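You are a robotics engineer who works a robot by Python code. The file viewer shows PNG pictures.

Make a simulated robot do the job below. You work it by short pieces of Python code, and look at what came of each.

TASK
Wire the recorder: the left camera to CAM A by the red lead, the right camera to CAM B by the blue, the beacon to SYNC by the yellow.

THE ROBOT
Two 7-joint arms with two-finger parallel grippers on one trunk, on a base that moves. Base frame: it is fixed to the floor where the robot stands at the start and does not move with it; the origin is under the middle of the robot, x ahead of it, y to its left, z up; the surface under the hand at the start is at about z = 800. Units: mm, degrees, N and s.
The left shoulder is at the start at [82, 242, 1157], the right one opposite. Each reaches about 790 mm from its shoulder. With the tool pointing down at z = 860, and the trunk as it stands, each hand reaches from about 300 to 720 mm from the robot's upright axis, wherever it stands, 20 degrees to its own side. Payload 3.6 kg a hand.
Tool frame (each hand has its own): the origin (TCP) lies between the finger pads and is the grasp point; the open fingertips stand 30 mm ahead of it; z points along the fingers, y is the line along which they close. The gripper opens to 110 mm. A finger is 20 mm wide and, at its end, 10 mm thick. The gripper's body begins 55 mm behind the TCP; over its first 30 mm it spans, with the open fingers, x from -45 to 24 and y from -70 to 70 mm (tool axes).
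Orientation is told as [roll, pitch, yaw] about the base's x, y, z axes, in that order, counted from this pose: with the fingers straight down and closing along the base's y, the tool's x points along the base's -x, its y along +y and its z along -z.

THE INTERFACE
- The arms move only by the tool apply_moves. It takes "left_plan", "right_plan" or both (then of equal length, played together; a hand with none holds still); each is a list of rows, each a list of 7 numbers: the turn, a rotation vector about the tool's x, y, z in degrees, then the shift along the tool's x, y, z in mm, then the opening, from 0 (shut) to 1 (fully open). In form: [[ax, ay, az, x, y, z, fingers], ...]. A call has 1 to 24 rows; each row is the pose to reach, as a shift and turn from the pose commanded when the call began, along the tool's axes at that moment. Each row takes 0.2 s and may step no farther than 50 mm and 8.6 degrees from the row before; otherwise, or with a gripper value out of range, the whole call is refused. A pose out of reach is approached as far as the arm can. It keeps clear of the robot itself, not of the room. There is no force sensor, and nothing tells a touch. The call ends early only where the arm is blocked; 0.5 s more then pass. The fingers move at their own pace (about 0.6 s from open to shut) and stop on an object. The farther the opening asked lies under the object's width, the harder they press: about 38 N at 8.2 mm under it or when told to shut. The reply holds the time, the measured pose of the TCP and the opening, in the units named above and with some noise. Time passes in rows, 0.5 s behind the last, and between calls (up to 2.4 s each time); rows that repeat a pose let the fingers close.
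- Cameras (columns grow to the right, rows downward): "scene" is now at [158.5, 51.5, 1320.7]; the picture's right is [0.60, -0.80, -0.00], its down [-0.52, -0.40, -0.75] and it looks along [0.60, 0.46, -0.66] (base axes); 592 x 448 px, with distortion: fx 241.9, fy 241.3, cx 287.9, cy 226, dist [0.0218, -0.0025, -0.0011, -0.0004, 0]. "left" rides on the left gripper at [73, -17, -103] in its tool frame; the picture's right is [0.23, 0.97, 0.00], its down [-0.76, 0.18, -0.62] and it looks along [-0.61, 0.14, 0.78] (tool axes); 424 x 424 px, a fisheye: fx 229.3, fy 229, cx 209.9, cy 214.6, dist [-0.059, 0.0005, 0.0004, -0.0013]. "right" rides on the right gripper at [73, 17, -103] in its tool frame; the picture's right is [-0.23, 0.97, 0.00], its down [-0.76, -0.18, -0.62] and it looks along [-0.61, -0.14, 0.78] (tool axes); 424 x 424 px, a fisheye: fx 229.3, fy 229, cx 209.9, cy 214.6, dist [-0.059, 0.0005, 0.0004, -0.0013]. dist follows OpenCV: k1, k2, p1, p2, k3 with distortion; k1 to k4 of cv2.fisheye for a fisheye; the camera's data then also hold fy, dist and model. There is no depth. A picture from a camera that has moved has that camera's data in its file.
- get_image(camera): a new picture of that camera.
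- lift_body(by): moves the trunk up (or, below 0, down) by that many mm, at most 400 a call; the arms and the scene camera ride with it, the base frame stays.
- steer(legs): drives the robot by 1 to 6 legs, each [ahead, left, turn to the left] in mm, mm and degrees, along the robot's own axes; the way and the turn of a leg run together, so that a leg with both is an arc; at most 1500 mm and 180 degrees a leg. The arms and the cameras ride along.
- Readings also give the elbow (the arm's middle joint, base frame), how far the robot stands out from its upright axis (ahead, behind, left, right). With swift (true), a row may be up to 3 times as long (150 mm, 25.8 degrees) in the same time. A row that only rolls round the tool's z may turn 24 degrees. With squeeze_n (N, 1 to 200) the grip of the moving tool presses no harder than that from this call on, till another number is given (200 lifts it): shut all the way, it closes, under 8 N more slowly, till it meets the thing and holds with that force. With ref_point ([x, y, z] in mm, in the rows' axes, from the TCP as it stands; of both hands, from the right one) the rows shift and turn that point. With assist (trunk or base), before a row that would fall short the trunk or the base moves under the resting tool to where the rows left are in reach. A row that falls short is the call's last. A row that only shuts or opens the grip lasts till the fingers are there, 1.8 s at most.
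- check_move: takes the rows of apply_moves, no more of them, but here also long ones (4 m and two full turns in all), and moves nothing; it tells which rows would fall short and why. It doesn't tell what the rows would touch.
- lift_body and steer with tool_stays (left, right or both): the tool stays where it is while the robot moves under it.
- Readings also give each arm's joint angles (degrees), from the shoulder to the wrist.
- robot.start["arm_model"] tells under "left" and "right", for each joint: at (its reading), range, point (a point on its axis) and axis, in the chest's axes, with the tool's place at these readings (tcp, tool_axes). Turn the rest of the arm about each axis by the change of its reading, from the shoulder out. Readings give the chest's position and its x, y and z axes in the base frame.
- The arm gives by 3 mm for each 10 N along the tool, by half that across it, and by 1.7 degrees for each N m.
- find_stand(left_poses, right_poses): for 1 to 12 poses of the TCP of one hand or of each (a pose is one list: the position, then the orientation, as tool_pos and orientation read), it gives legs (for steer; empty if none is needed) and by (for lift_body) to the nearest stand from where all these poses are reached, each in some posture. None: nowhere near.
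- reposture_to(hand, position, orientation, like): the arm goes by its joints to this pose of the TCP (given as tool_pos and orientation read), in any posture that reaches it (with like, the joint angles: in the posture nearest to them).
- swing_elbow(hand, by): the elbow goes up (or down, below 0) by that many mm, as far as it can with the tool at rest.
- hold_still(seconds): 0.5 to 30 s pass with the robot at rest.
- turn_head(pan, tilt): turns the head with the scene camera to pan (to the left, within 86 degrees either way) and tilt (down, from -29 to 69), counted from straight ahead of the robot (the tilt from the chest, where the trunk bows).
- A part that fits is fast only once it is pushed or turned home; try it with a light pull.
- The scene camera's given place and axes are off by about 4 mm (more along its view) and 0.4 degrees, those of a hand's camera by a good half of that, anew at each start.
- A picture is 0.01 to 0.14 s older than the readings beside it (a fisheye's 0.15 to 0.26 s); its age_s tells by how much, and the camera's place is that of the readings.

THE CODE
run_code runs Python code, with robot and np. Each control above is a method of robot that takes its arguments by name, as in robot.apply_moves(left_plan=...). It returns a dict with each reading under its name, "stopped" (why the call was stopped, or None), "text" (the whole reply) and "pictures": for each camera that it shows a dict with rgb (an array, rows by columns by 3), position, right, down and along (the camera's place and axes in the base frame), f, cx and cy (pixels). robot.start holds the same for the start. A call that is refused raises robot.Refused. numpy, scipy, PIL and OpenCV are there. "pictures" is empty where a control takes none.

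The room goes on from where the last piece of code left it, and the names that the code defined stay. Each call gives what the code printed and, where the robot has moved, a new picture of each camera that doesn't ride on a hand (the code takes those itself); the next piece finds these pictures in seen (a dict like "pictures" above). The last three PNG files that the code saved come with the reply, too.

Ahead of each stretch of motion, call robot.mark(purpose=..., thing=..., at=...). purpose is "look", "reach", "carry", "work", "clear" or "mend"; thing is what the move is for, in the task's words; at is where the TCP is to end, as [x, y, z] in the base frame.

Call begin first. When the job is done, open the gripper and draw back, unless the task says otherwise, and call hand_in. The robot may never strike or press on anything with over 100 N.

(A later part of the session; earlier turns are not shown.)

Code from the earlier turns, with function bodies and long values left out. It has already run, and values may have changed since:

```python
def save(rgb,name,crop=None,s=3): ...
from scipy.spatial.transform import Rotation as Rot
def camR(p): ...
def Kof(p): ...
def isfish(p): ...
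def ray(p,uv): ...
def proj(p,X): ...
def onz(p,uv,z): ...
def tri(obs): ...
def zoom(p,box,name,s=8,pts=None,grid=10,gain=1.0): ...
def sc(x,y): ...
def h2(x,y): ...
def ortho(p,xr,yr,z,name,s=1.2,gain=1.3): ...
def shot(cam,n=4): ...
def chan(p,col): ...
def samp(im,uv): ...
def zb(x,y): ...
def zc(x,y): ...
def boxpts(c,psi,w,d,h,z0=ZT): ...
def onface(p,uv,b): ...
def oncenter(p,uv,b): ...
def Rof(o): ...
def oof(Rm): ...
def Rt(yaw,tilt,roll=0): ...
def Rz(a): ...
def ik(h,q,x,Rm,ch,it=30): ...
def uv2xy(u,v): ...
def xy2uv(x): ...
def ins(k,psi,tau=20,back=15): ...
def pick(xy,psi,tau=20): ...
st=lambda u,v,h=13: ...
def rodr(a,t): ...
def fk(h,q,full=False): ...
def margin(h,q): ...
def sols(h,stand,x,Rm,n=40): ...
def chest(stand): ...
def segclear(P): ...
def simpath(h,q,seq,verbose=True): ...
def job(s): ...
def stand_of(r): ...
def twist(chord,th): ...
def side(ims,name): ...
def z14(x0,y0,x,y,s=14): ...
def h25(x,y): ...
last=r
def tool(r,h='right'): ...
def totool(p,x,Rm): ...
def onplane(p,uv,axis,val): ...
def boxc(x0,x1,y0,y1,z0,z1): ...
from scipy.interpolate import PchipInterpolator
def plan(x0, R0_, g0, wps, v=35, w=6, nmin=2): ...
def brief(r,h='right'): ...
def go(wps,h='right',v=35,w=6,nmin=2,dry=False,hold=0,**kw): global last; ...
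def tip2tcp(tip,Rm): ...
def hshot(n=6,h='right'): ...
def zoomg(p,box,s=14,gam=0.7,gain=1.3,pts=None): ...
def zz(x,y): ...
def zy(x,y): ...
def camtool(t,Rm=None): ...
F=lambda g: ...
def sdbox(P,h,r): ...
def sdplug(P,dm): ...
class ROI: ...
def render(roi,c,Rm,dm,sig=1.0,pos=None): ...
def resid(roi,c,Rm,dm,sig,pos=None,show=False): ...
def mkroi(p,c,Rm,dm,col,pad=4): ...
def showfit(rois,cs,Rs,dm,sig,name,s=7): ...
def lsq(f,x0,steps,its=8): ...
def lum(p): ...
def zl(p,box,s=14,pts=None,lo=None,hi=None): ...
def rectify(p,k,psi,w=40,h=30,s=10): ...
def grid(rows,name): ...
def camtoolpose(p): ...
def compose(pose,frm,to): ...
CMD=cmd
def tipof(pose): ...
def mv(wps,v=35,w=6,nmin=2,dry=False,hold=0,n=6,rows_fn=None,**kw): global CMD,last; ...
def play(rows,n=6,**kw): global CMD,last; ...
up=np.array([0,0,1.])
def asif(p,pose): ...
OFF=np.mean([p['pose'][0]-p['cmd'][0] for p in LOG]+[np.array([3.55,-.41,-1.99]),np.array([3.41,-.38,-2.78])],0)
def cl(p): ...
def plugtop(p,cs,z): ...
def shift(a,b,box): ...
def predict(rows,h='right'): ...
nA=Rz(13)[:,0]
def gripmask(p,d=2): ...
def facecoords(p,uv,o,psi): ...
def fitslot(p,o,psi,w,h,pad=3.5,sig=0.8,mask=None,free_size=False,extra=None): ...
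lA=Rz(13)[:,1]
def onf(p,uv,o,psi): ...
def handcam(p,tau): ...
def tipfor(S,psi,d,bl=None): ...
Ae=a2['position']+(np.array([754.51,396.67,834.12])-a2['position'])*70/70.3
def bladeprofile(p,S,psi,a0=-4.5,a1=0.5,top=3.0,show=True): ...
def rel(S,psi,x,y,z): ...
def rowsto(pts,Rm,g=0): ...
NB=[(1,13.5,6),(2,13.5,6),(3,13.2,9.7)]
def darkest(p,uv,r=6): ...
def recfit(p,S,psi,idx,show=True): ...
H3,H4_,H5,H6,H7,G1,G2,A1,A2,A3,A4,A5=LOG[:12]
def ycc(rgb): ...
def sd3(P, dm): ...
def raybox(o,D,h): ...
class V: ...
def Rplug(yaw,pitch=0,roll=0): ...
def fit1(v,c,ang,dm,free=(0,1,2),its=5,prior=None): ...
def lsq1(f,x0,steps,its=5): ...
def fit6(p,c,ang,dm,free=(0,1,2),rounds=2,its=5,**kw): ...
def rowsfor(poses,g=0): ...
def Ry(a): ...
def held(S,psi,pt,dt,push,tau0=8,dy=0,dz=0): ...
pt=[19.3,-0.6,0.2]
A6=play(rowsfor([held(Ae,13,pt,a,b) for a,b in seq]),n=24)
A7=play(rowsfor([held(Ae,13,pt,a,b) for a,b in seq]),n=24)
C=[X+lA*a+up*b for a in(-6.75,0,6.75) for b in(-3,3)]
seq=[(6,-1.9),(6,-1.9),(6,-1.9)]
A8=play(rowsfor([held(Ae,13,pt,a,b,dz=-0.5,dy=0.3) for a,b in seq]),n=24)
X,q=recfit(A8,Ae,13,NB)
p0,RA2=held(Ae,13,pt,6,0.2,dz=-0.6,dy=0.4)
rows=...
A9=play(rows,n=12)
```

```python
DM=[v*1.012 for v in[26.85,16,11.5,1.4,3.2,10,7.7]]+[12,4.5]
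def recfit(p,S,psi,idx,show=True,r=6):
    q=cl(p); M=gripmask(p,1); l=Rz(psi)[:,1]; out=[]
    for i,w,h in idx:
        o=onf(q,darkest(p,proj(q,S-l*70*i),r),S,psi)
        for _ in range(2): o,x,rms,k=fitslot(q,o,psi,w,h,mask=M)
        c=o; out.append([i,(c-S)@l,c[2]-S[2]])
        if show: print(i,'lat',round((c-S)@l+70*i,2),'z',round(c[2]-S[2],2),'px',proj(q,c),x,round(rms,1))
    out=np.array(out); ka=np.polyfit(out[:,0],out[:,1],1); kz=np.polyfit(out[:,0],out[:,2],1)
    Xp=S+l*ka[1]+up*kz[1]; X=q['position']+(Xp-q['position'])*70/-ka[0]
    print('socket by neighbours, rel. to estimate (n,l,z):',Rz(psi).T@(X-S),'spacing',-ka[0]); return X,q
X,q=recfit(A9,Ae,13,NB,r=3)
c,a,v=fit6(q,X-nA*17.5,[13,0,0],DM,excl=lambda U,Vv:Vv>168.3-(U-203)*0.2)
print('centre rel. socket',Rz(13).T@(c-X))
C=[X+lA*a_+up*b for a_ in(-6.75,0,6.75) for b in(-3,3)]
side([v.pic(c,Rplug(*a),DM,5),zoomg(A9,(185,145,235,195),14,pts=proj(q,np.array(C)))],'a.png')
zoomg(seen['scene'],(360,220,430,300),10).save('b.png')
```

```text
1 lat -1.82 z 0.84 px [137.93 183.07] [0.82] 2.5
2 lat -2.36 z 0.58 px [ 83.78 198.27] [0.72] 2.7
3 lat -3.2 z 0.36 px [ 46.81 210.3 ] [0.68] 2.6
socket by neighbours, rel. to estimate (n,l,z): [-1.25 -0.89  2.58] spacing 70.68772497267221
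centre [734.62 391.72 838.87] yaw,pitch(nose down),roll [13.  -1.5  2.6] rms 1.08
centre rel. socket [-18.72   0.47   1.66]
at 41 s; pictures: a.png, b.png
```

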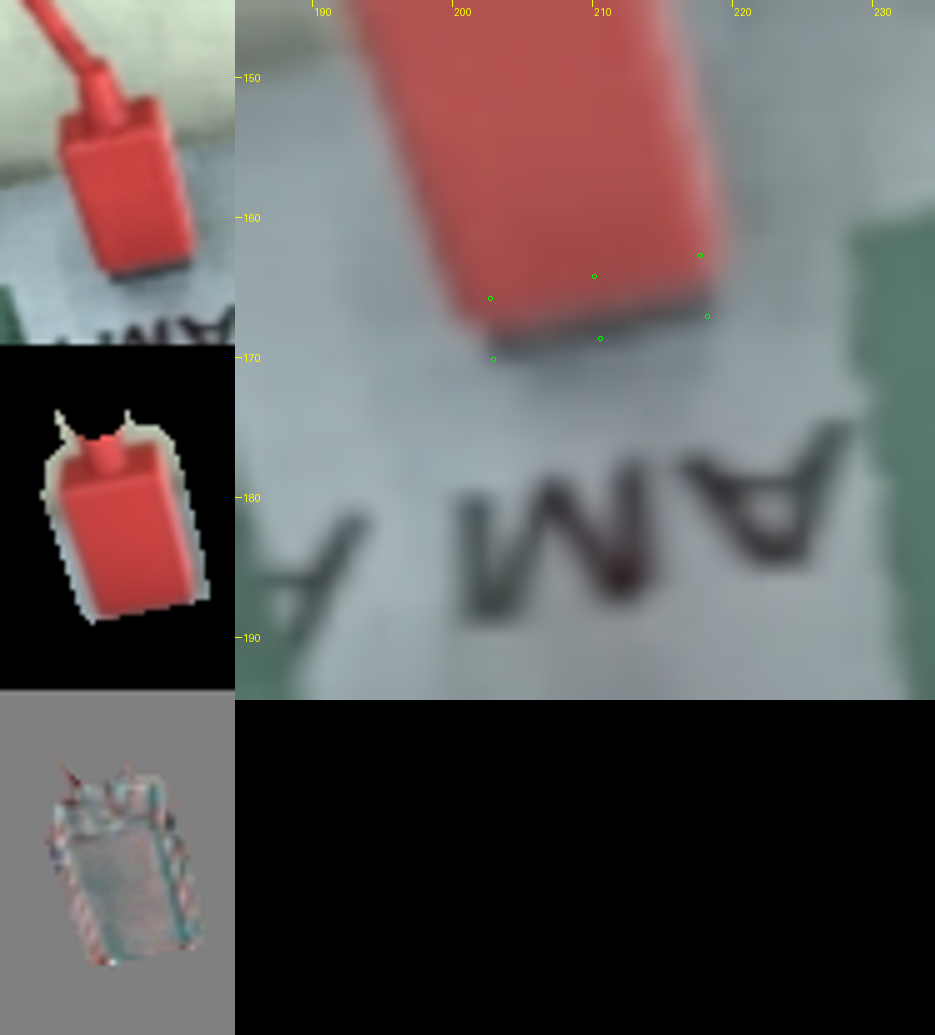

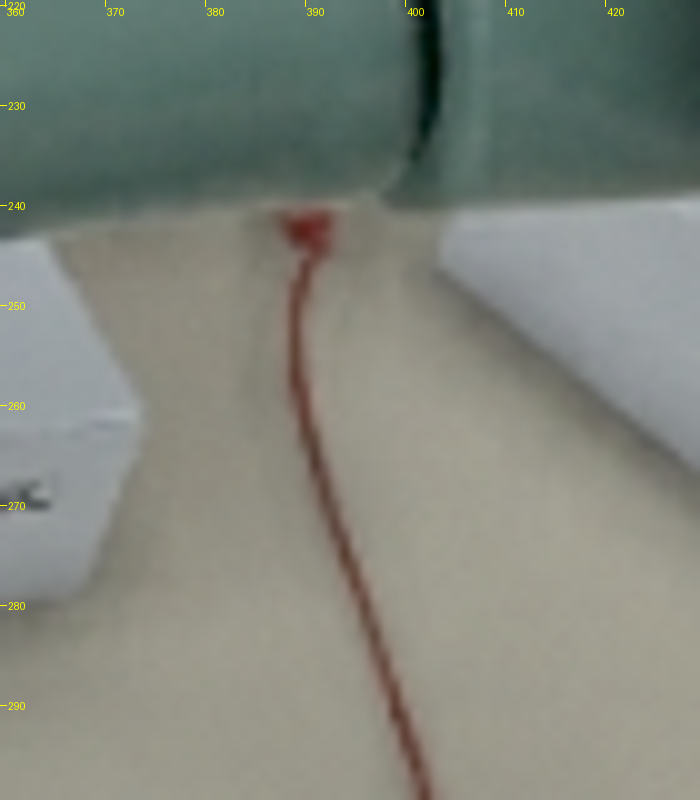

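```python
Rp=Rt(2.5,8)
W=[([745,365,905],Rt(12,13),30),([805,225,925],Rt(8,10),30),([900,85,905],Rt(4,8),30),([958,52,860],Rp,30),([971,48,828],Rp,30)]
mv(W,v=36,hold=2,dry=True)
robot.mark(purpose="reach",thing="red lead's second plug",at=[964,48,840])
P1=mv(W,v=36,hold=2,n=12)
save(P1['rgb'],'a.png',s=2)
c,a,v=fit6(cl(P1),[976,41.8,804.5],[2.4,0,90],DM); v.pic(c,Rplug(*a),DM,5).save('b.png')
```

```text
19 rows
pred q [ 59.  68. -77.  51. 110. -67.  32.] err 0.0 min margin 23 arm clr 104 cam clr 89 elbow [ 677.    8. 1168.]
every row is in reach
t 44.8 stop None tip [969.79  48.31 828.67] ori [-0.26 -7.89  2.69] gap 29.7 | cam-cmd [ 2.02 -0.49 -1.54] [-0.26  0.11  0.19] read-cmd [ 0.15 -0.33  0.47]
   q [60.4, 68.3, -79.1, 50.5, 110.7, -67.2, 31.4] elb [680.7, 10.8, 1169.4]
centre [976.09  41.55 806.9 ] yaw,pitch(nose down),roll [ 2.6  1.  89.5] rms 0.95
at 45 s; pictures: scene, a.png, b.png
```

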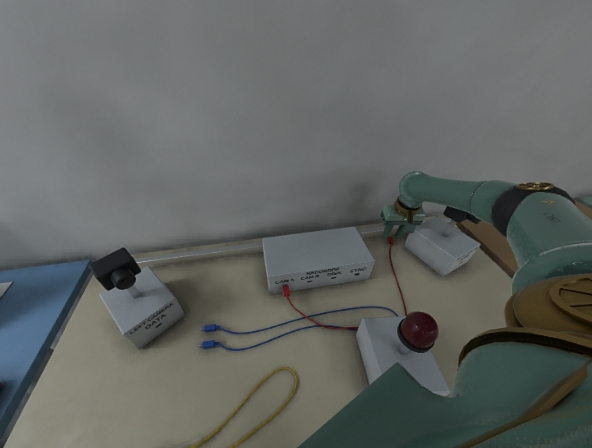

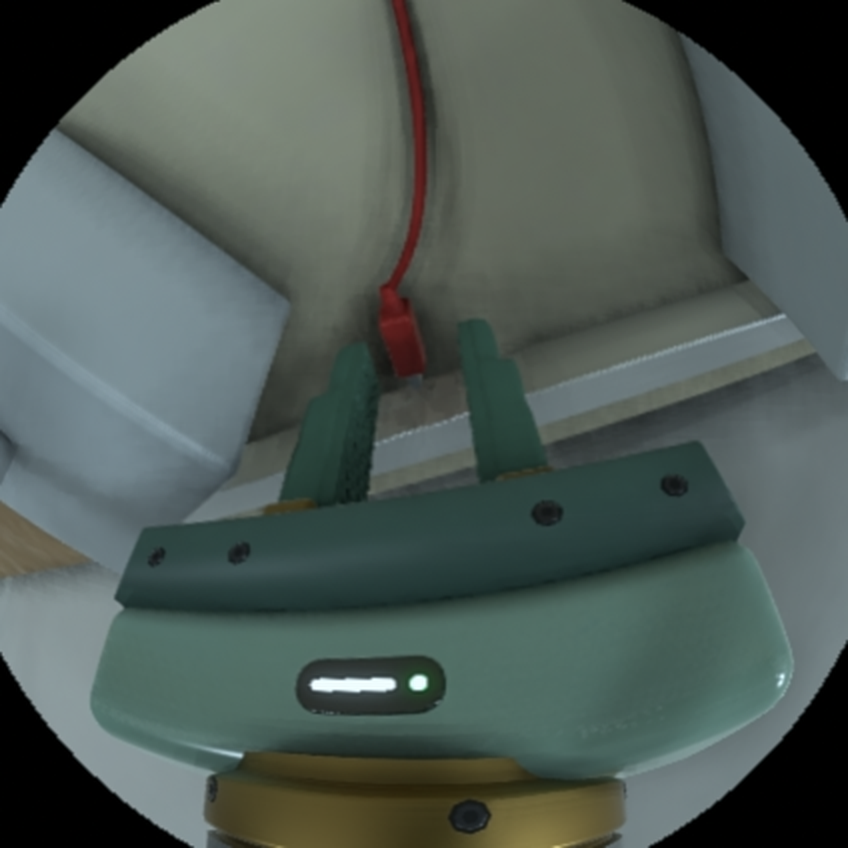

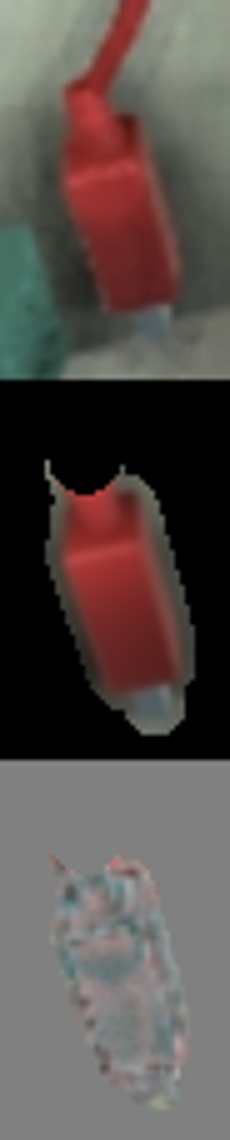

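```python
def resample(pts,step):
    pts=np.array(pts,float); s=np.r_[0,np.cumsum(np.linalg.norm(np.diff(pts,axis=0),axis=1))]; n=max(1,int(np.ceil(s[-1]/step)))
    return list(PchipInterpolator(s,pts)(np.arange(1,n+1)/n*s[-1]))
def curtip(): return tipof((CMD[0]+OFF,CMD[1]))
def tipstroke(c,psi,sgn=1,back=0,gap=30,z0=809.0,ret=21,xo=-2):
    """c: plug centre (on edge); tips it to its left (sgn=1) or right"""
    n=Rz(psi)[:,0]; l=sgn*Rz(psi+sgn*back)[:,1]; b=np.r_[c[:2],0]+n*xo+sgn*Rz(psi)[:,1]*(gap/2-5.8)
    P=lambda s,z: b+l*s+up*(z0+z)
    pts=resample([curtip(),P(-3.5,5),P(-3,0.3)],8)+[P(-0.5,0)]+resample([P(-0.5,0),P(10,4.6),P(20,8.5),P(26,8.2),P(33,5.4)],4.2)
    e=np.r_[c[:2],0]+n*xo+l*ret+up*(z0+6)
    return pts+resample([pts[-1],(pts[-1]+e)/2+up*1.5,e],8)+[e,e]
robot.mark(purpose="work",thing="red lead's second plug (tip it flat)",at=[968,62,845])
pts=tipstroke(np.array([977.8,41.1]),2.6,1,back=5); print(len(pts))
P2=play(rowsfor([(p,Rp) for p in pts],30/110),n=16)
save(P2['rgb'],'a.png',s=2); zoomg(P2,(165,125,245,215),10).save('b.png')
```

```text
18
t 48.5 stop None tip [973.69  61.26 815.36] ori [-0.29 -7.94  2.64] gap 29.7 | cam-cmd [ 3.86 -1.33 -1.85] [-0.29  0.06  0.14] read-cmd [ 0.42 -1.16  0.67]
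   q [59.5, 65.3, -78.1, 48.0, 109.5, -66.5, 31.5] elb [681.4, 22.2, 1158.5]
at 49 s; pictures: scene, a.png, b.png
```

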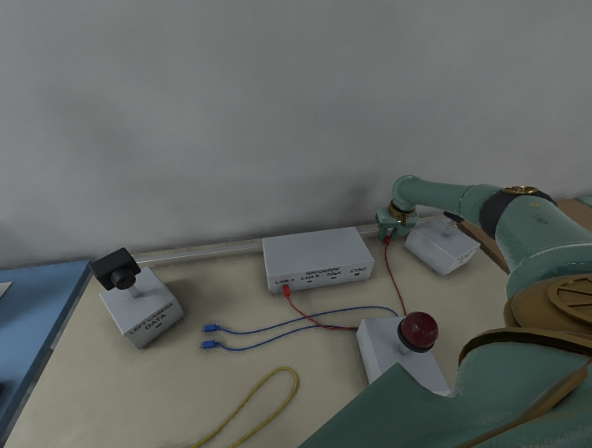

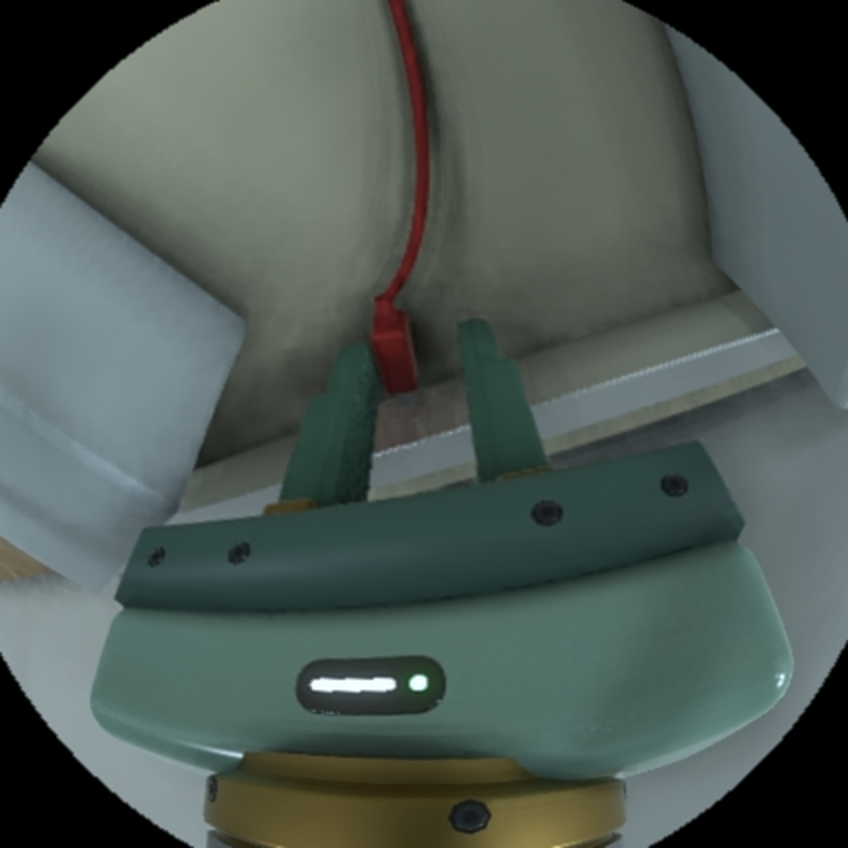

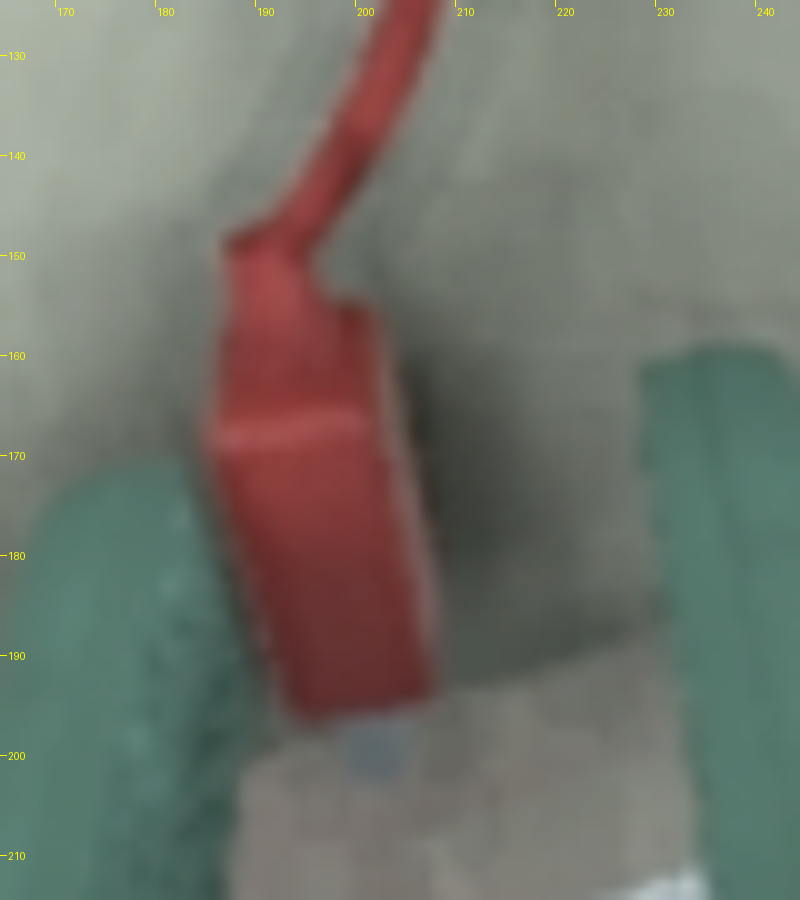

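```python
c,a,v=fit6(cl(P2),[976.5,54.5,805],[1,0,90],DM)
q=cl(P2); c2=q['position']+(c-q['position'])*(q['position'][2]-805.0)/(q['position'][2]-c[2]); print(c2)
def rollrows(c,psi,sgn=1,zc=815.9,gap=21,ov=3.0,T=11.6,xo=-1.5,tau=8,zend=800.5,send=15.5):
    """press the finger on side sgn onto the plug's top edge and roll it down; zc: tip height at touch"""
    n=Rz(psi)[:,0]; l=sgn*Rz(psi)[:,1]; b=np.r_[c[:2],0]+n*xo+l*(T/2-ov-gap/2); Rm=Rt(psi,tau)
    P=lambda s,z: b+l*s+up*z
    pts=[P(0,zc+0.5),P(0,zc-2.6),P(1,zc-2.9),P(3.7,zc-2.7),P(6.7,zc-3.2),P(10,zc-5.1),P(13,zc-8.4),P(send-1,(zc-8.4+zend)/2),P(send,zend)]
    return P,pts,Rm
P,pts,Rp=rollrows(c2,a[0],1)
t0=curtip()
rows=rowsfor([(t0+up*4,Rp),((t0+P(0,815))/2+up*5,Rp)],30/110)+rowsfor([(P(0,820),Rp)]+[(p,Rp) for p in pts],21/110)+rowsfor([(pts[-1],Rp)]*2,0)
print(np.round(pts,1).tolist())
```

```text
centre [976.63  53.06 805.2 ] yaw,pitch(nose down),roll [-1.1  0.2 91.2] rms 1.1
[976.78  53.02 805.  ]
[[975.1, 45.4, 816.4], [975.1, 45.4, 813.3], [975.1, 46.4, 813.0], [975.2, 49.1, 813.2], [975.3, 52.1, 812.7], [975.3, 55.4, 810.8], [975.4, 58.4, 807.5], [975.4, 59.9, 804.0], [975.4, 60.9, 800.5]]
at 49 s; pictures: none, as the robot has not moved
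```

```python
robot.mark(purpose="work",thing="red lead's second plug (roll it flat and grip it)",at=[968,62,832])
P3=play(rows,n=16)
save(P3['rgb'],'a.png',s=2); zoomg(P3,(170,140,240,220),11).save('b.png')
```

```text
t 51.9 stop None tip [974.8   60.78 801.27] ori [-0.13 -7.85 -1.02] gap 10.8 | cam-cmd [ 2.62 -0.93 -1.44] [-0.13  0.15  0.1 ] read-cmd [ 0.02 -1.35  0.57]
   q [58.2, 62.3, -77.3, 43.1, 109.5, -65.6, 32.4] elb [684.3, 33.9, 1147.2]
at 52 s; pictures: scene, a.png, b.png
```

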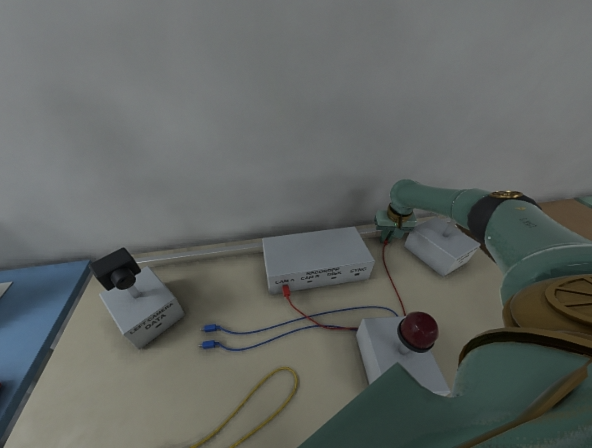

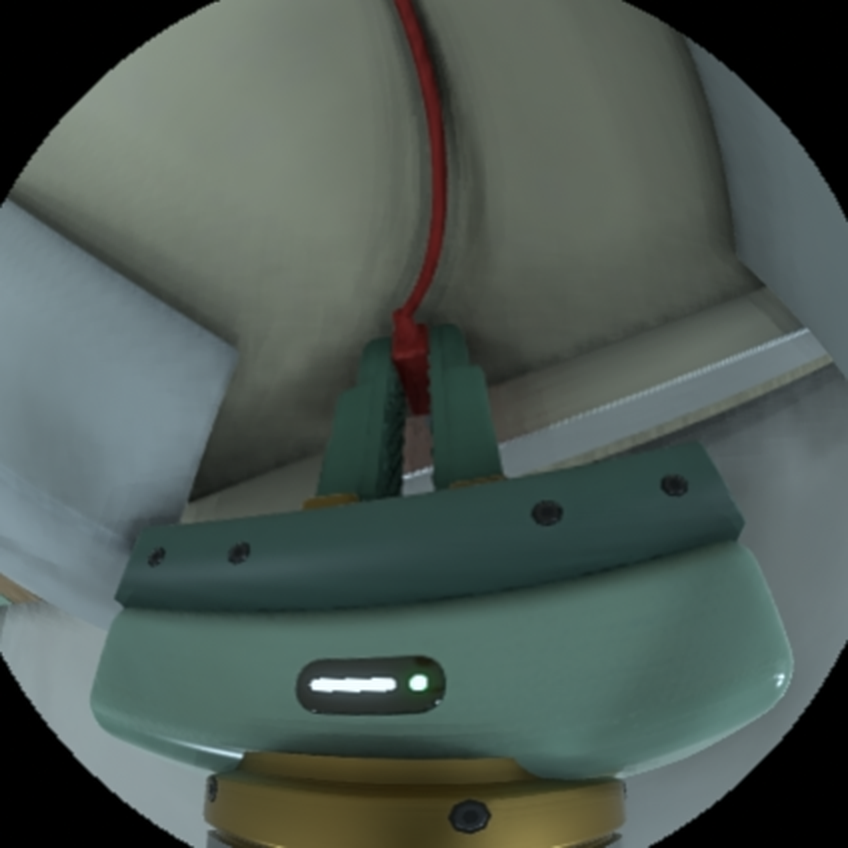

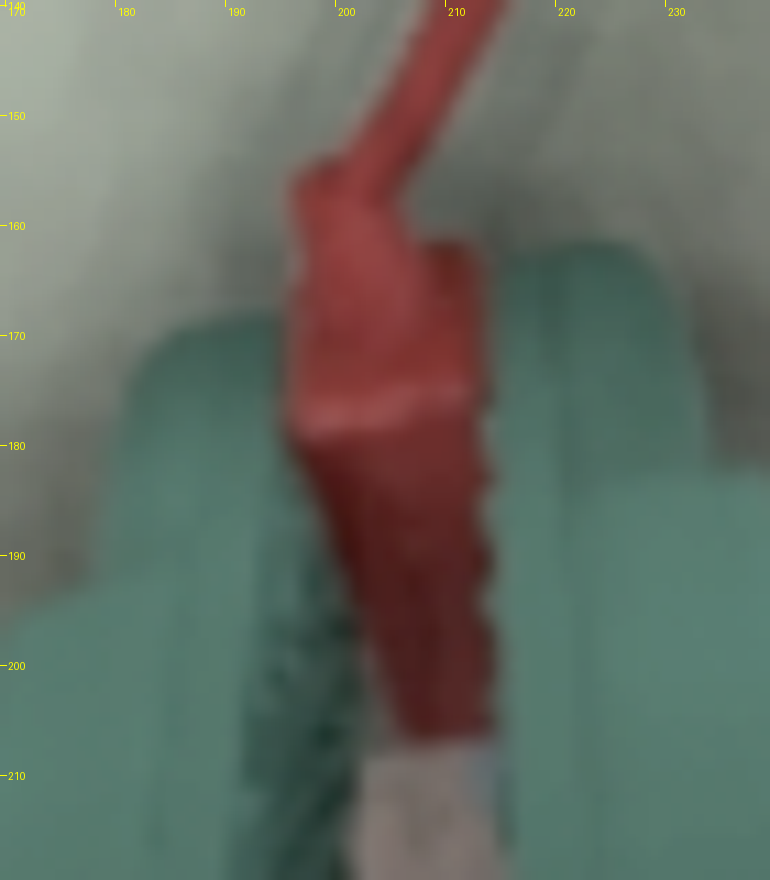

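```python
hc=handcam(P3,8)
c,a,v=fit6(hc,[1.5,-0.5,4.5],[0,0,90],DM,free=(),excl=lambda U,Vv:((Vv>163)&(U>211.5))); print('in hand',c)
robot.mark(purpose="mend",thing="red lead's second plug (roll it flat)",at=[964,84,845])
t0=curtip(); t1=t0+np.array([-5,16,0])
zc=815.9
P,pts,Rp=rollrows(t1+np.array([1.5,0,0]),-1.1,-1,ov=3.7,T=11,gap=22)
rows=rowsfor([(t0+[-2,6,2],Rp),(t0+[-4.5,13,1.8],Rp),(t1,Rp),(t1,Rp)],0)+rowsfor([(t1,Rp),(t1+up*9,Rp),(t1+up*18,Rp),(P(0,820),Rp),(P(0,819.5),Rp),(P(0,819.5),Rp),(P(0,819.5),Rp)],22/110)
P4=play(rows,n=16)
c,a,v=fit6(cl(P4),t1+[1.5,0,4.5],[-1,0,90],DM,free=(0,)); print(curtip())
side([zoomg(P4,(170,135,240,215),11),v.pic(c,Rplug(*a),DM,4)],'b.png')
```

```text
centre [ 2.57 -0.4   4.04] yaw,pitch(nose down),roll [ 0  0 90] rms 0.98
in hand [ 2.57 -0.4   4.04]
t 54.4 stop None tip [970.93  84.62 820.76] ori [-0.31 -7.81 -0.91] gap 21.8 | cam-cmd [ 3.6  -2.22 -0.95] [-0.31  0.19  0.19] read-cmd [ 0.04 -2.87  0.27]
   q [60.5, 65.1, -78.0, 52.6, 106.1, -68.2, 41.6] elb [682.9, 23.0, 1159.6]
centre [972.28  76.02 804.78] yaw,pitch(nose down),roll [-1.2  0.  90. ] rms 1.08
[970.61  86.08 819.5 ]
at 54 s; pictures: scene, b.png
```

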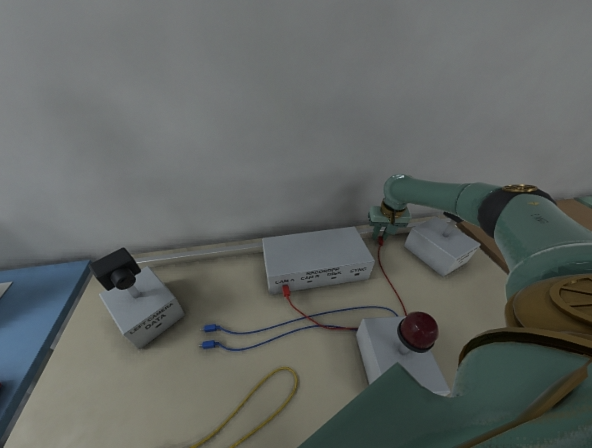

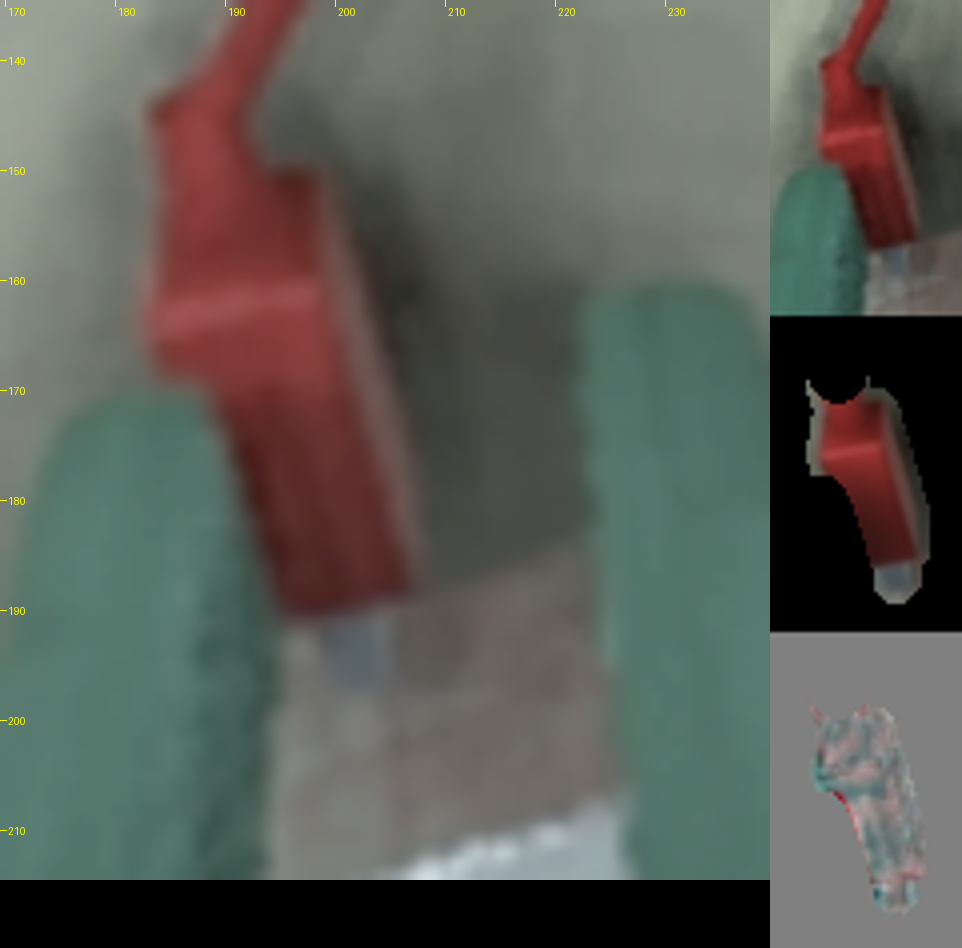

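```python
P5=play(rowsfor([(P(0.3,z),Rp) for z in(815,811.5,811.5,811.5)],22/110),n=16)
q=cl(P5); c5,a5,v=fit6(q,c,[-1.2,0,90],DM,free=(2,))
# same ray length as P4: how much higher is the hand than commanded?
for cc,qq in((c,cl(P4)),(c5,q)):
    print((qq['position']+(cc-qq['position'])*(972.28-qq['position'][0])/(cc[0]-qq['position'][0])))
side([zoomg(P5,(170,135,240,215),11),v.pic(c5,Rplug(*a5),DM,4)],'b.png')
```

```text
t 55.3 stop None tip [970.09  85.17 816.37] ori [-0.38 -7.8  -0.97] gap 21.8 | cam-cmd [ 2.77 -1.33  2.67] [-0.38  0.2   0.13] read-cmd [ 1.95 -2.07  5.07]
   q [60.1, 64.4, -77.9, 51.5, 105.9, -67.7, 41.1] elb [682.8, 24.2, 1155.4]
centre [973.12  75.58 800.37] yaw,pitch(nose down),roll [-1.2  0.  89.5] rms 1.11
[972.28  76.02 804.77]
[972.28  75.85 801.58]
at 55 s; pictures: scene, b.png
```

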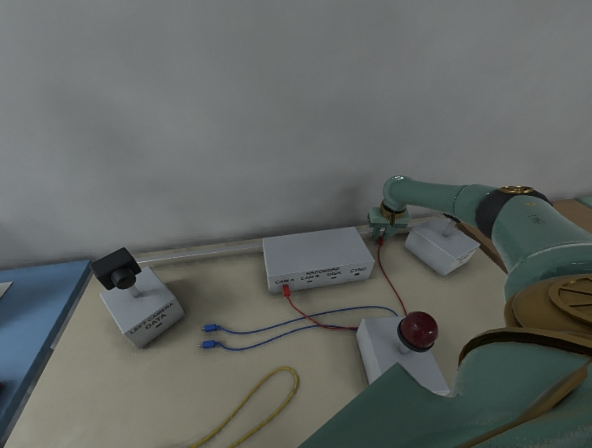

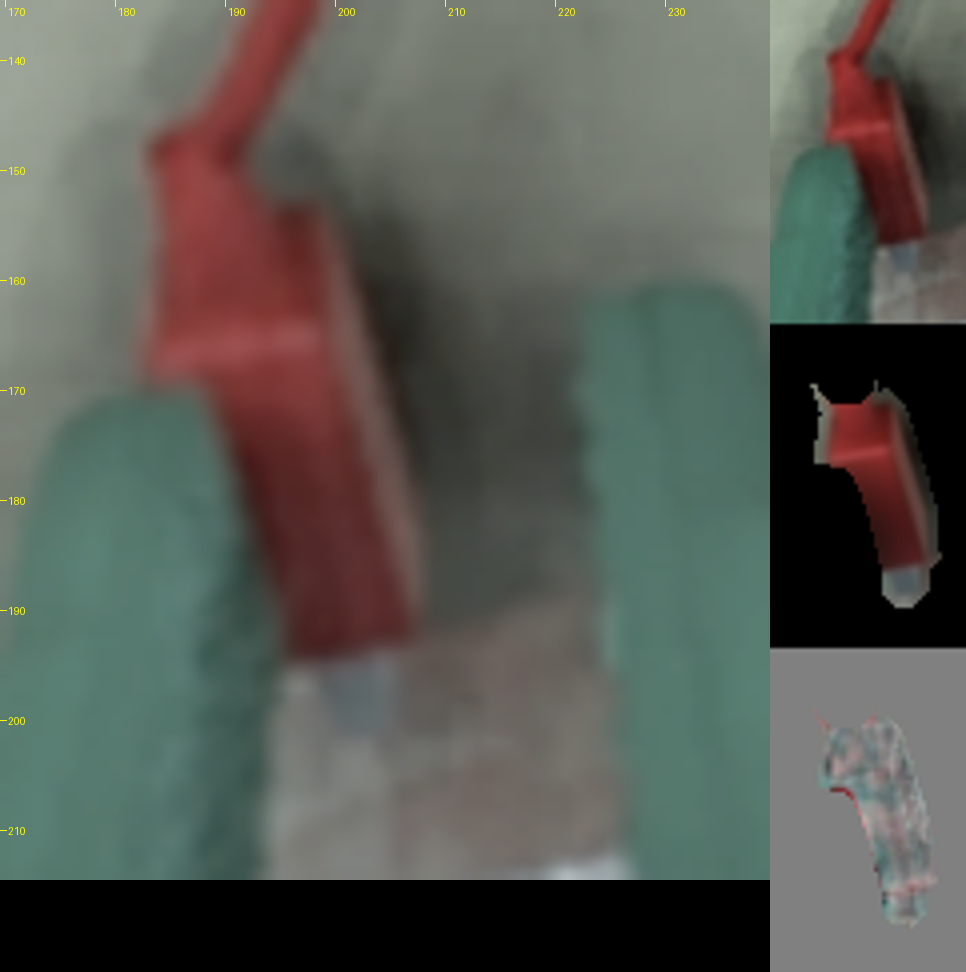

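```python
P6=play(rowsfor([(P(s,z),Rp) for s,z in[(2.5,811.8),(5,812),(7.5,811.9),(10,811.3),(10,811.3)]],22/110),n=16)
zoomg(P6,(165,135,235,215),11).save('b.png')
```

```text
t 56.5 stop None tip [969.29  73.22 815.2 ] ori [-0.56 -7.85 -0.93] gap 22.0 | cam-cmd [ 2.13 -3.5   1.7 ] [-0.56  0.15  0.17] read-cmd [ 1.54 -4.57  2.57]
   q [60.6, 64.6, -80.1, 49.9, 107.7, -66.5, 38.6] elb [682.7, 25.2, 1159.7]
at 57 s; pictures: scene, b.png
```

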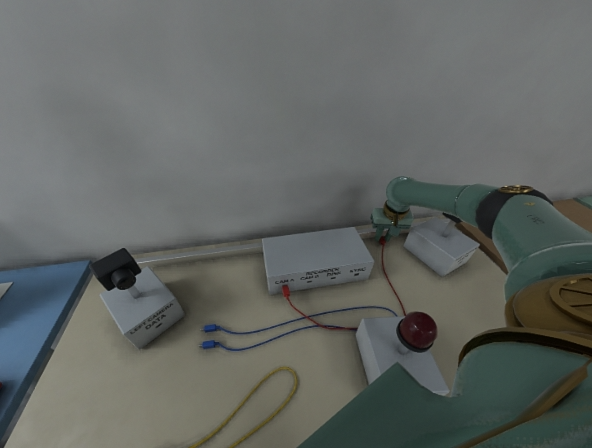

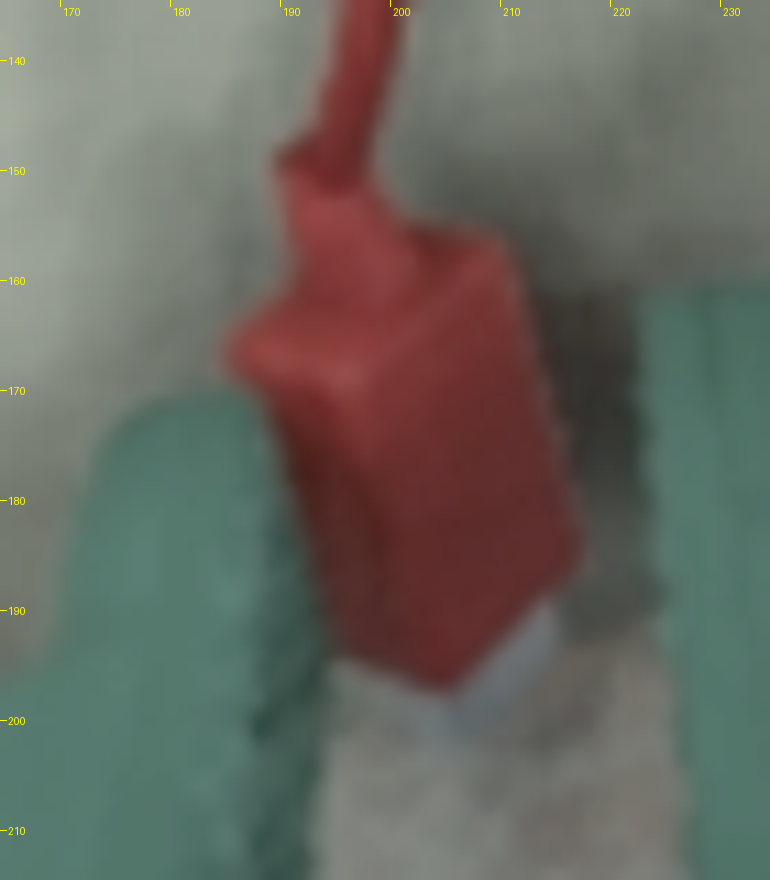

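```python
c6,a6,v=fit6(cl(P6),[973,69,806],[-1,0,128],DM)
P7=play(rowsfor([(P(s,z),Rp) for s,z in[(12.3,809.8),(14.3,807.6),(16,805),(16,805)]],22/110),n=16)
zoomg(P7,(165,135,235,215),11).save('b.png')
```

```text
centre [972.31  70.59 804.24] yaw,pitch(nose down),roll [ -1.6   2.4 129.9] rms 0.88
t 57.6 stop None tip [969.95  69.39 806.7 ] ori [-0.08 -7.82 -0.95] gap 21.9 | cam-cmd [ 2.92 -1.57 -0.51] [-0.08  0.18  0.15] read-cmd [ 1.55 -1.48  0.77]
   q [59.3, 63.7, -79.6, 47.5, 108.7, -65.2, 36.2] elb [681.7, 26.8, 1156.0]
at 58 s; pictures: scene, b.png
```

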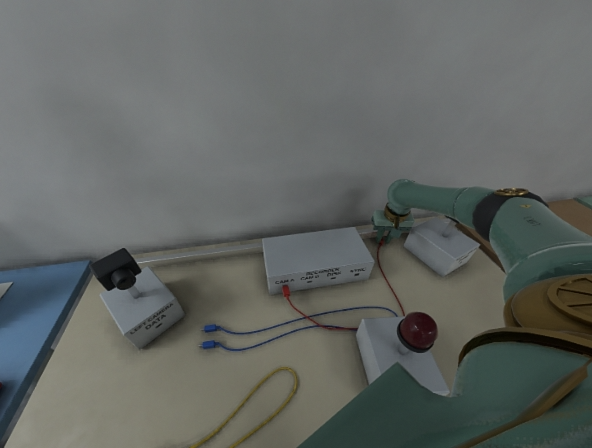

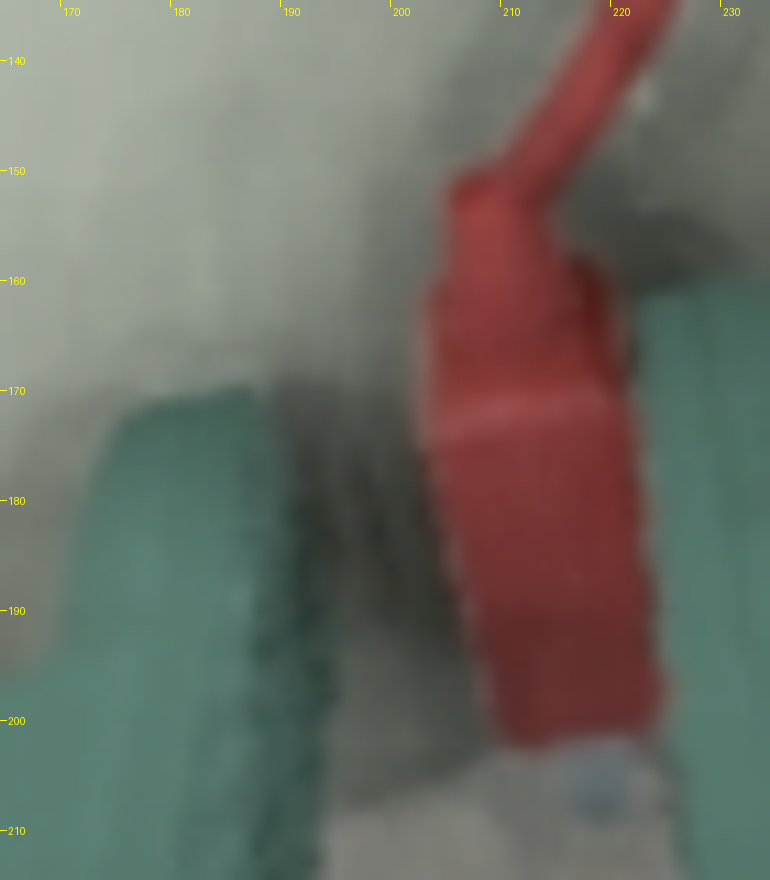

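```python
def Rx(a): return Rot.from_euler('x',a,degrees=True).as_matrix()
def Rh(psi,roll,tau): return Rz(psi)@Rx(roll)@Rt(0,tau)   # roll>0: tool leans from the right (top of the hand to the right)
def chest(stand):
    Z=Rz(stand[2]); return np.r_[stand[:2],0]+Z@np.array([38.5,-1.2,1250.5]), Z@Ry(5.55)
SNOW=np.array([234.7,339.8,34.4])
print(chest(SNOW)[0],last['chest position'],last['left_joint angles'],last['left_tool_pos'])
HP=np.array([560,480,1000.])
for nm,h,tip,Rm in[('L hand-over','left',HP,Rh(40,-45,8)),('L lc','left',np.array([612,686,830.]),Rt(50,8)),('L blue','left',np.array([635,605,800.]),Rt(95,0)),('L give','left',HP,Rh(40,-45,0)),('R hand-over','right',HP,Rh(40,45,4))]:
    print(nm); sols(h,SNOW,tip2tcp(tip,Rm),Rm,n=30)
print(robot.find_stand(left_poses=[[*tip2tcp(HP,Rh(40,-45,8)),*oof(Rh(40,-45,8))]],right_poses=[[*tip2tcp(HP+Rz(40)[:,0]*23,Rh(40,45,4)),*oof(Rh(40,45,4))]])['text'])
```

```text
[ 267.14  360.56 1250.5 ] [266.0, 359.7, 1248.9] [-4.9, 132.2, 18.5, 100.8, 164.3, -104.3, 53.4] [347.9, 885.5, 1265.0]
L hand-over
    [  11.  -12.  -29.  130.   72. -133.  100.] m 11 elbow z 950
    [  25.    8.  -42.  130.   74. -112.  110.] m 14 elbow z 963
    [ 61.  29. -77. 130.  67. -74. 126.] m 14 elbow z 1093
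    [  98.   25. -114.  130.   49.  -44.  151.] m 14 elbow z 1252
    [ 124.    7. -138.  130.    6.  -31. -152.] m 9 elbow z 1379
    [  69.   30.  -84.  130. -152.   67.  -87.] m 12 elbow z 1122
    [  91.   28. -106.  130. -151.   50.  -62.] m 13 elbow z 1218
    [ 130.    0. -144.  130.  154.   33.   33.] m 3 elbow z 1405
L lc
    [  32.  -10.  -21.   80.   41. -127.   83.] m 13 elbow z 987
    [  48.   10.  -55.   80.   71. -117.  104.] m 33 elbow z 1029
    [  61.   16.  -76.   80.   81. -103.  108.] m 39 elbow z 1079
    [  94.    9. -128.   80.  102.  -61.  107.] m 19 elbow z 1222
    [  60.   16.  -75.   80. -164.  103. -136.] m 0 elbow z 1077
    [  78.   17. -102.   80. -137.   83. -118.] m 27 elbow z 1149
    [  89.   12. -120.   80. -119.   68. -109.] m 27 elbow z 1200
    [ 104.   -1. -147.   80.  -86.   42. -102.] m 0 elbow z 1269
L blue
    [  36.  -17.  -26.   64.   42. -122.  133.] m 6 elbow z 1008
    [  45.   -5.  -49.   64.   65. -116.  145.] m 18 elbow z 1023
    [  96.  -13. -147.   64.  137.  -48.  133.] m 0 elbow z 1225
    [  37.  -16.  -28.   64.  140.  121. -129.] m 7 elbow z 1008
    [  64.    3.  -84.   64. -149.   95.  -86.] m 15 elbow z 1087
    [  73.    3. -101.   64. -130.   83.  -77.] m 26 elbow z 1125
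    [  82.   -0. -117.   64. -110.   70.  -71.] m 23 elbow z 1165
L give
    [  35.   15.  -47.  125.   85. -102.  110.] m 19 elbow z 992
    [  96.   28. -110.  125.   68.  -36.  127.] m 19 elbow z 1243
    [ 113.   19. -128.  125.   43.  -19.  153.] m 19 elbow z 1322
    [ 117.   16. -132.  125.   26.  -16.  172.] m 0 elbow z 1344
    [ 125.    8. -140.  125.  -18.  -16. -138.] m 7 elbow z 1382
    [  36.   16.  -48.  125. -158.  101. -133.] m 6 elbow z 995
    [  81.   31.  -94.  125. -132.   51.  -88.] m 19 elbow z 1174
    [ 117.   16. -132.  125. -161.   16.  -16.] m 3 elbow z 1344
    [ 125.    8. -140.  125.  155.   16.   34.] m 7 elbow z 1382
R hand-over
    [ 72.  57. -83. 130. 103. -53.  75.] m 14 elbow z 1174
    [ 103.   54. -119.  130.  105.  -31.   67.] m 14 elbow z 1261
    [-57. 138.  36. 131. 130. -10.  38.] m 9 elbow z 1339
    [ -52.  145.   28.  130. -157.   -7.  -33.] m 2 elbow z 1370
    [  23.   28.  -22.  130. -145.  114. -164.] m 8 elbow z 989
    [  40.   48.  -46.  130. -121.   80. -144.] m 14 elbow z 1076
    [  82.   57.  -95.  130. -101.   46. -131.] m 14 elbow z 1201
    [ 120.   44. -141.  130.  -66.   13. -138.] m 6 elbow z 1327
    [ 125.   40. -146.  130.  -39.    8. -161.] m 1 elbow z 1349
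    [-51. 146.  28. 130.  26.   7. 137.] m 1 elbow z 1372
legs: []
by: 0.0
at 58 s; pictures: scene
```

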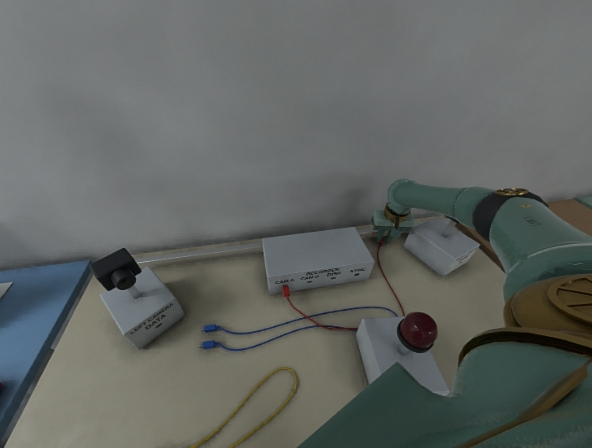

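```python
robot.mark(purpose="mend",thing="red lead's second plug (grip at its front for a hand-over)",at=[966,76,831])
t0=curtip(); ta=np.array([t0[0],75.5,803.5]); tb=ta+[-22,0,0]; Rg=Rt(-1.1,4); tc=np.array([tb[0]+18,75.5,802])
rows=rowsfor([(t0+[0,3,-0.7],Rp)],0.14)+rowsfor([(ta,Rp),(ta,Rp),(ta+[-7,0,1.2],Rp),(ta+[-16,0,1.2],Rp),(tb,Rp),(tb,Rp)],0)
rows+=rowsfor([(tb,Rp),(tb+[6,0,0],Rt(-1.1,6.5)),(tb+[14,0,-0.8],Rt(-1.1,5)),(tc,Rg),(tc,Rg),(tc,Rg)],24/110)
P8=play(rows,n=16)
c,a,v=fit6(cl(P8),[tb[0]+2.5,75.2,804.5],[-1,0,90],DM,free=(0,)); print(curtip())
side([zoomg(P8,(170,115,240,205),10),v.pic(c,Rplug(*a),DM,4)],'b.png')
```

```text
t 60.5 stop None tip [965.34  74.11 803.25] ori [ 0.03 -3.99 -1.01] gap 24.0 | cam-cmd [ 2.22 -2.33 -0.97] [0.03 0.01 0.09] read-cmd [ 0.47 -0.85 -0.04]
   q [60.0, 60.3, -78.4, 41.4, 112.2, -71.0, 34.1] elb [688.3, 45.0, 1149.3]
centre [954.12  75.48 801.95] yaw,pitch(nose down),roll [-5.1  0.  90. ] rms 2.21
[966.3  75.5 802. ]
at 61 s; pictures: scene, b.png
```

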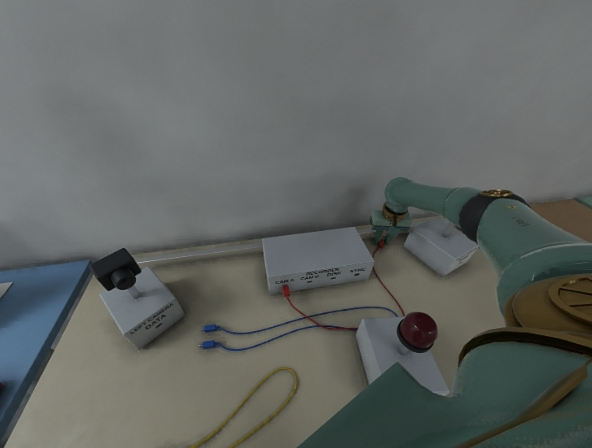

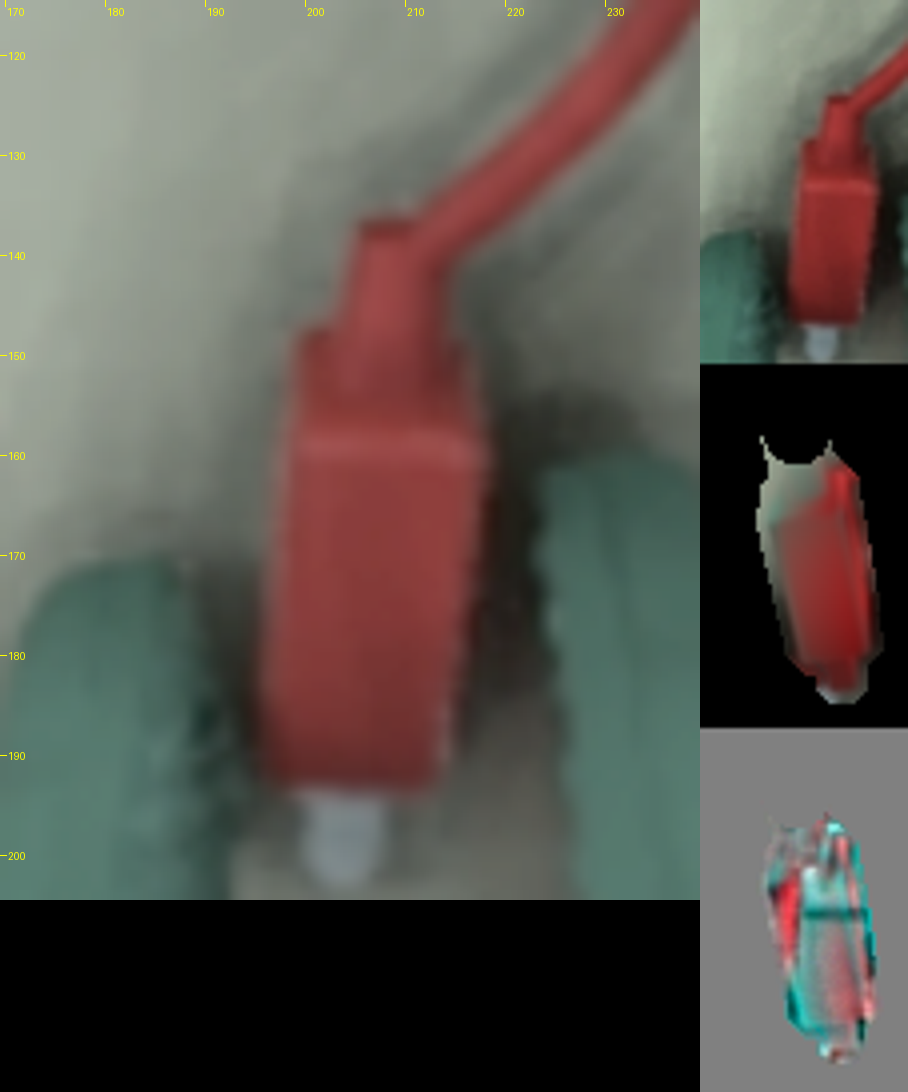

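```python
q=cl(P8)
def initplug(q,rear_uv,front_uv,ztop,H):
    r_=onz(q,rear_uv,ztop);f_=onz(q,front_uv,ztop); d=f_-r_; return (r_+f_)/2-up*H/2,np.degrees(np.arctan2(d[1],d[0]))
c,ps=initplug(q,(208.5,157.8),(204.5,193.3),813,16); print(c,ps)
c,a,v=fit6(q,c,[ps,0,90],DM); v.pic(c,Rplug(*a),DM,4).save('b.png')
def atz(q,c,z): return q['position']+(c-q['position'])*(q['position'][2]-z)/(q['position'][2]-c[2])
c=atz(q,c,805); print(c,'shoulder',c+Rplug(*a)[:,0]*13.6,'tip',curtip())
```

```text
[957.53  76.14 805.  ] -19.928515093929576
centre [958.73  75.63 804.2 ] yaw,pitch(nose down),roll [-19.8   0.6  87. ] rms 1.03
[958.26  75.75 805.  ] shoulder [971.05  71.14 804.87] tip [966.3  75.5 802. ]
at 61 s; pictures: b.png
```

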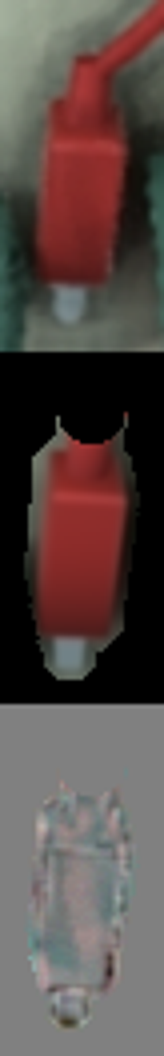

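```python
Rg=Rt(-17,6); tg=np.array([971.05,71.14,801.5])+Rz(-19.8)[:,0]*3.0+Rz(-19.8)[:,1]*0.4
t0=curtip()
rows=rowsfor([(t0*.7+tg*.3,Rt(-6,4.7)),(t0*.3+tg*.7,Rt(-12,5.4)),(tg,Rg),(tg,Rg)],24/110)+rowsfor([(tg,Rg)]*2,0)
print(robot.check_move(right_plan=rows)['text']); predict(rows)
P9=play(rows,n=16)
hc=handcam(P9,6)
c,a,v=fit6(hc,[-16.5,-0.4,3.5],[0,0,90],DM,free=(1,),excl=lambda U,Vv:((Vv>160)&(U>212))); print('in hand',c)
side([zoomg(P9,(170,105,240,195),10),v.pic(c,Rplug(*a),DM,4)],'b.png')
```

```text
every row is in reach
pred q [ 61.  60. -80.  41. 110. -69.  51.] err 0.0 min margin 39 arm clr 121 cam clr 232 elbow [ 689.   49. 1148.]
t 62.3 stop None tip [973.11  70.39 801.82] ori [ -0.02  -5.91 -17.06] gap 10.7 | cam-cmd [ 2.32 -1.03 -1.9 ] [-0.02  0.09 -0.06] read-cmd [ 1.77 -2.23 -0.05]
   q [60.5, 59.7, -79.3, 40.5, 109.9, -69.1, 50.3] elb [690.9, 48.9, 1148.4]
centre [-16.69   0.29   3.66] yaw,pitch(nose down),roll [ 0.  0. 90.] rms 1.2
in hand [-16.69   0.29   3.66]
at 62 s; pictures: scene, b.png
```

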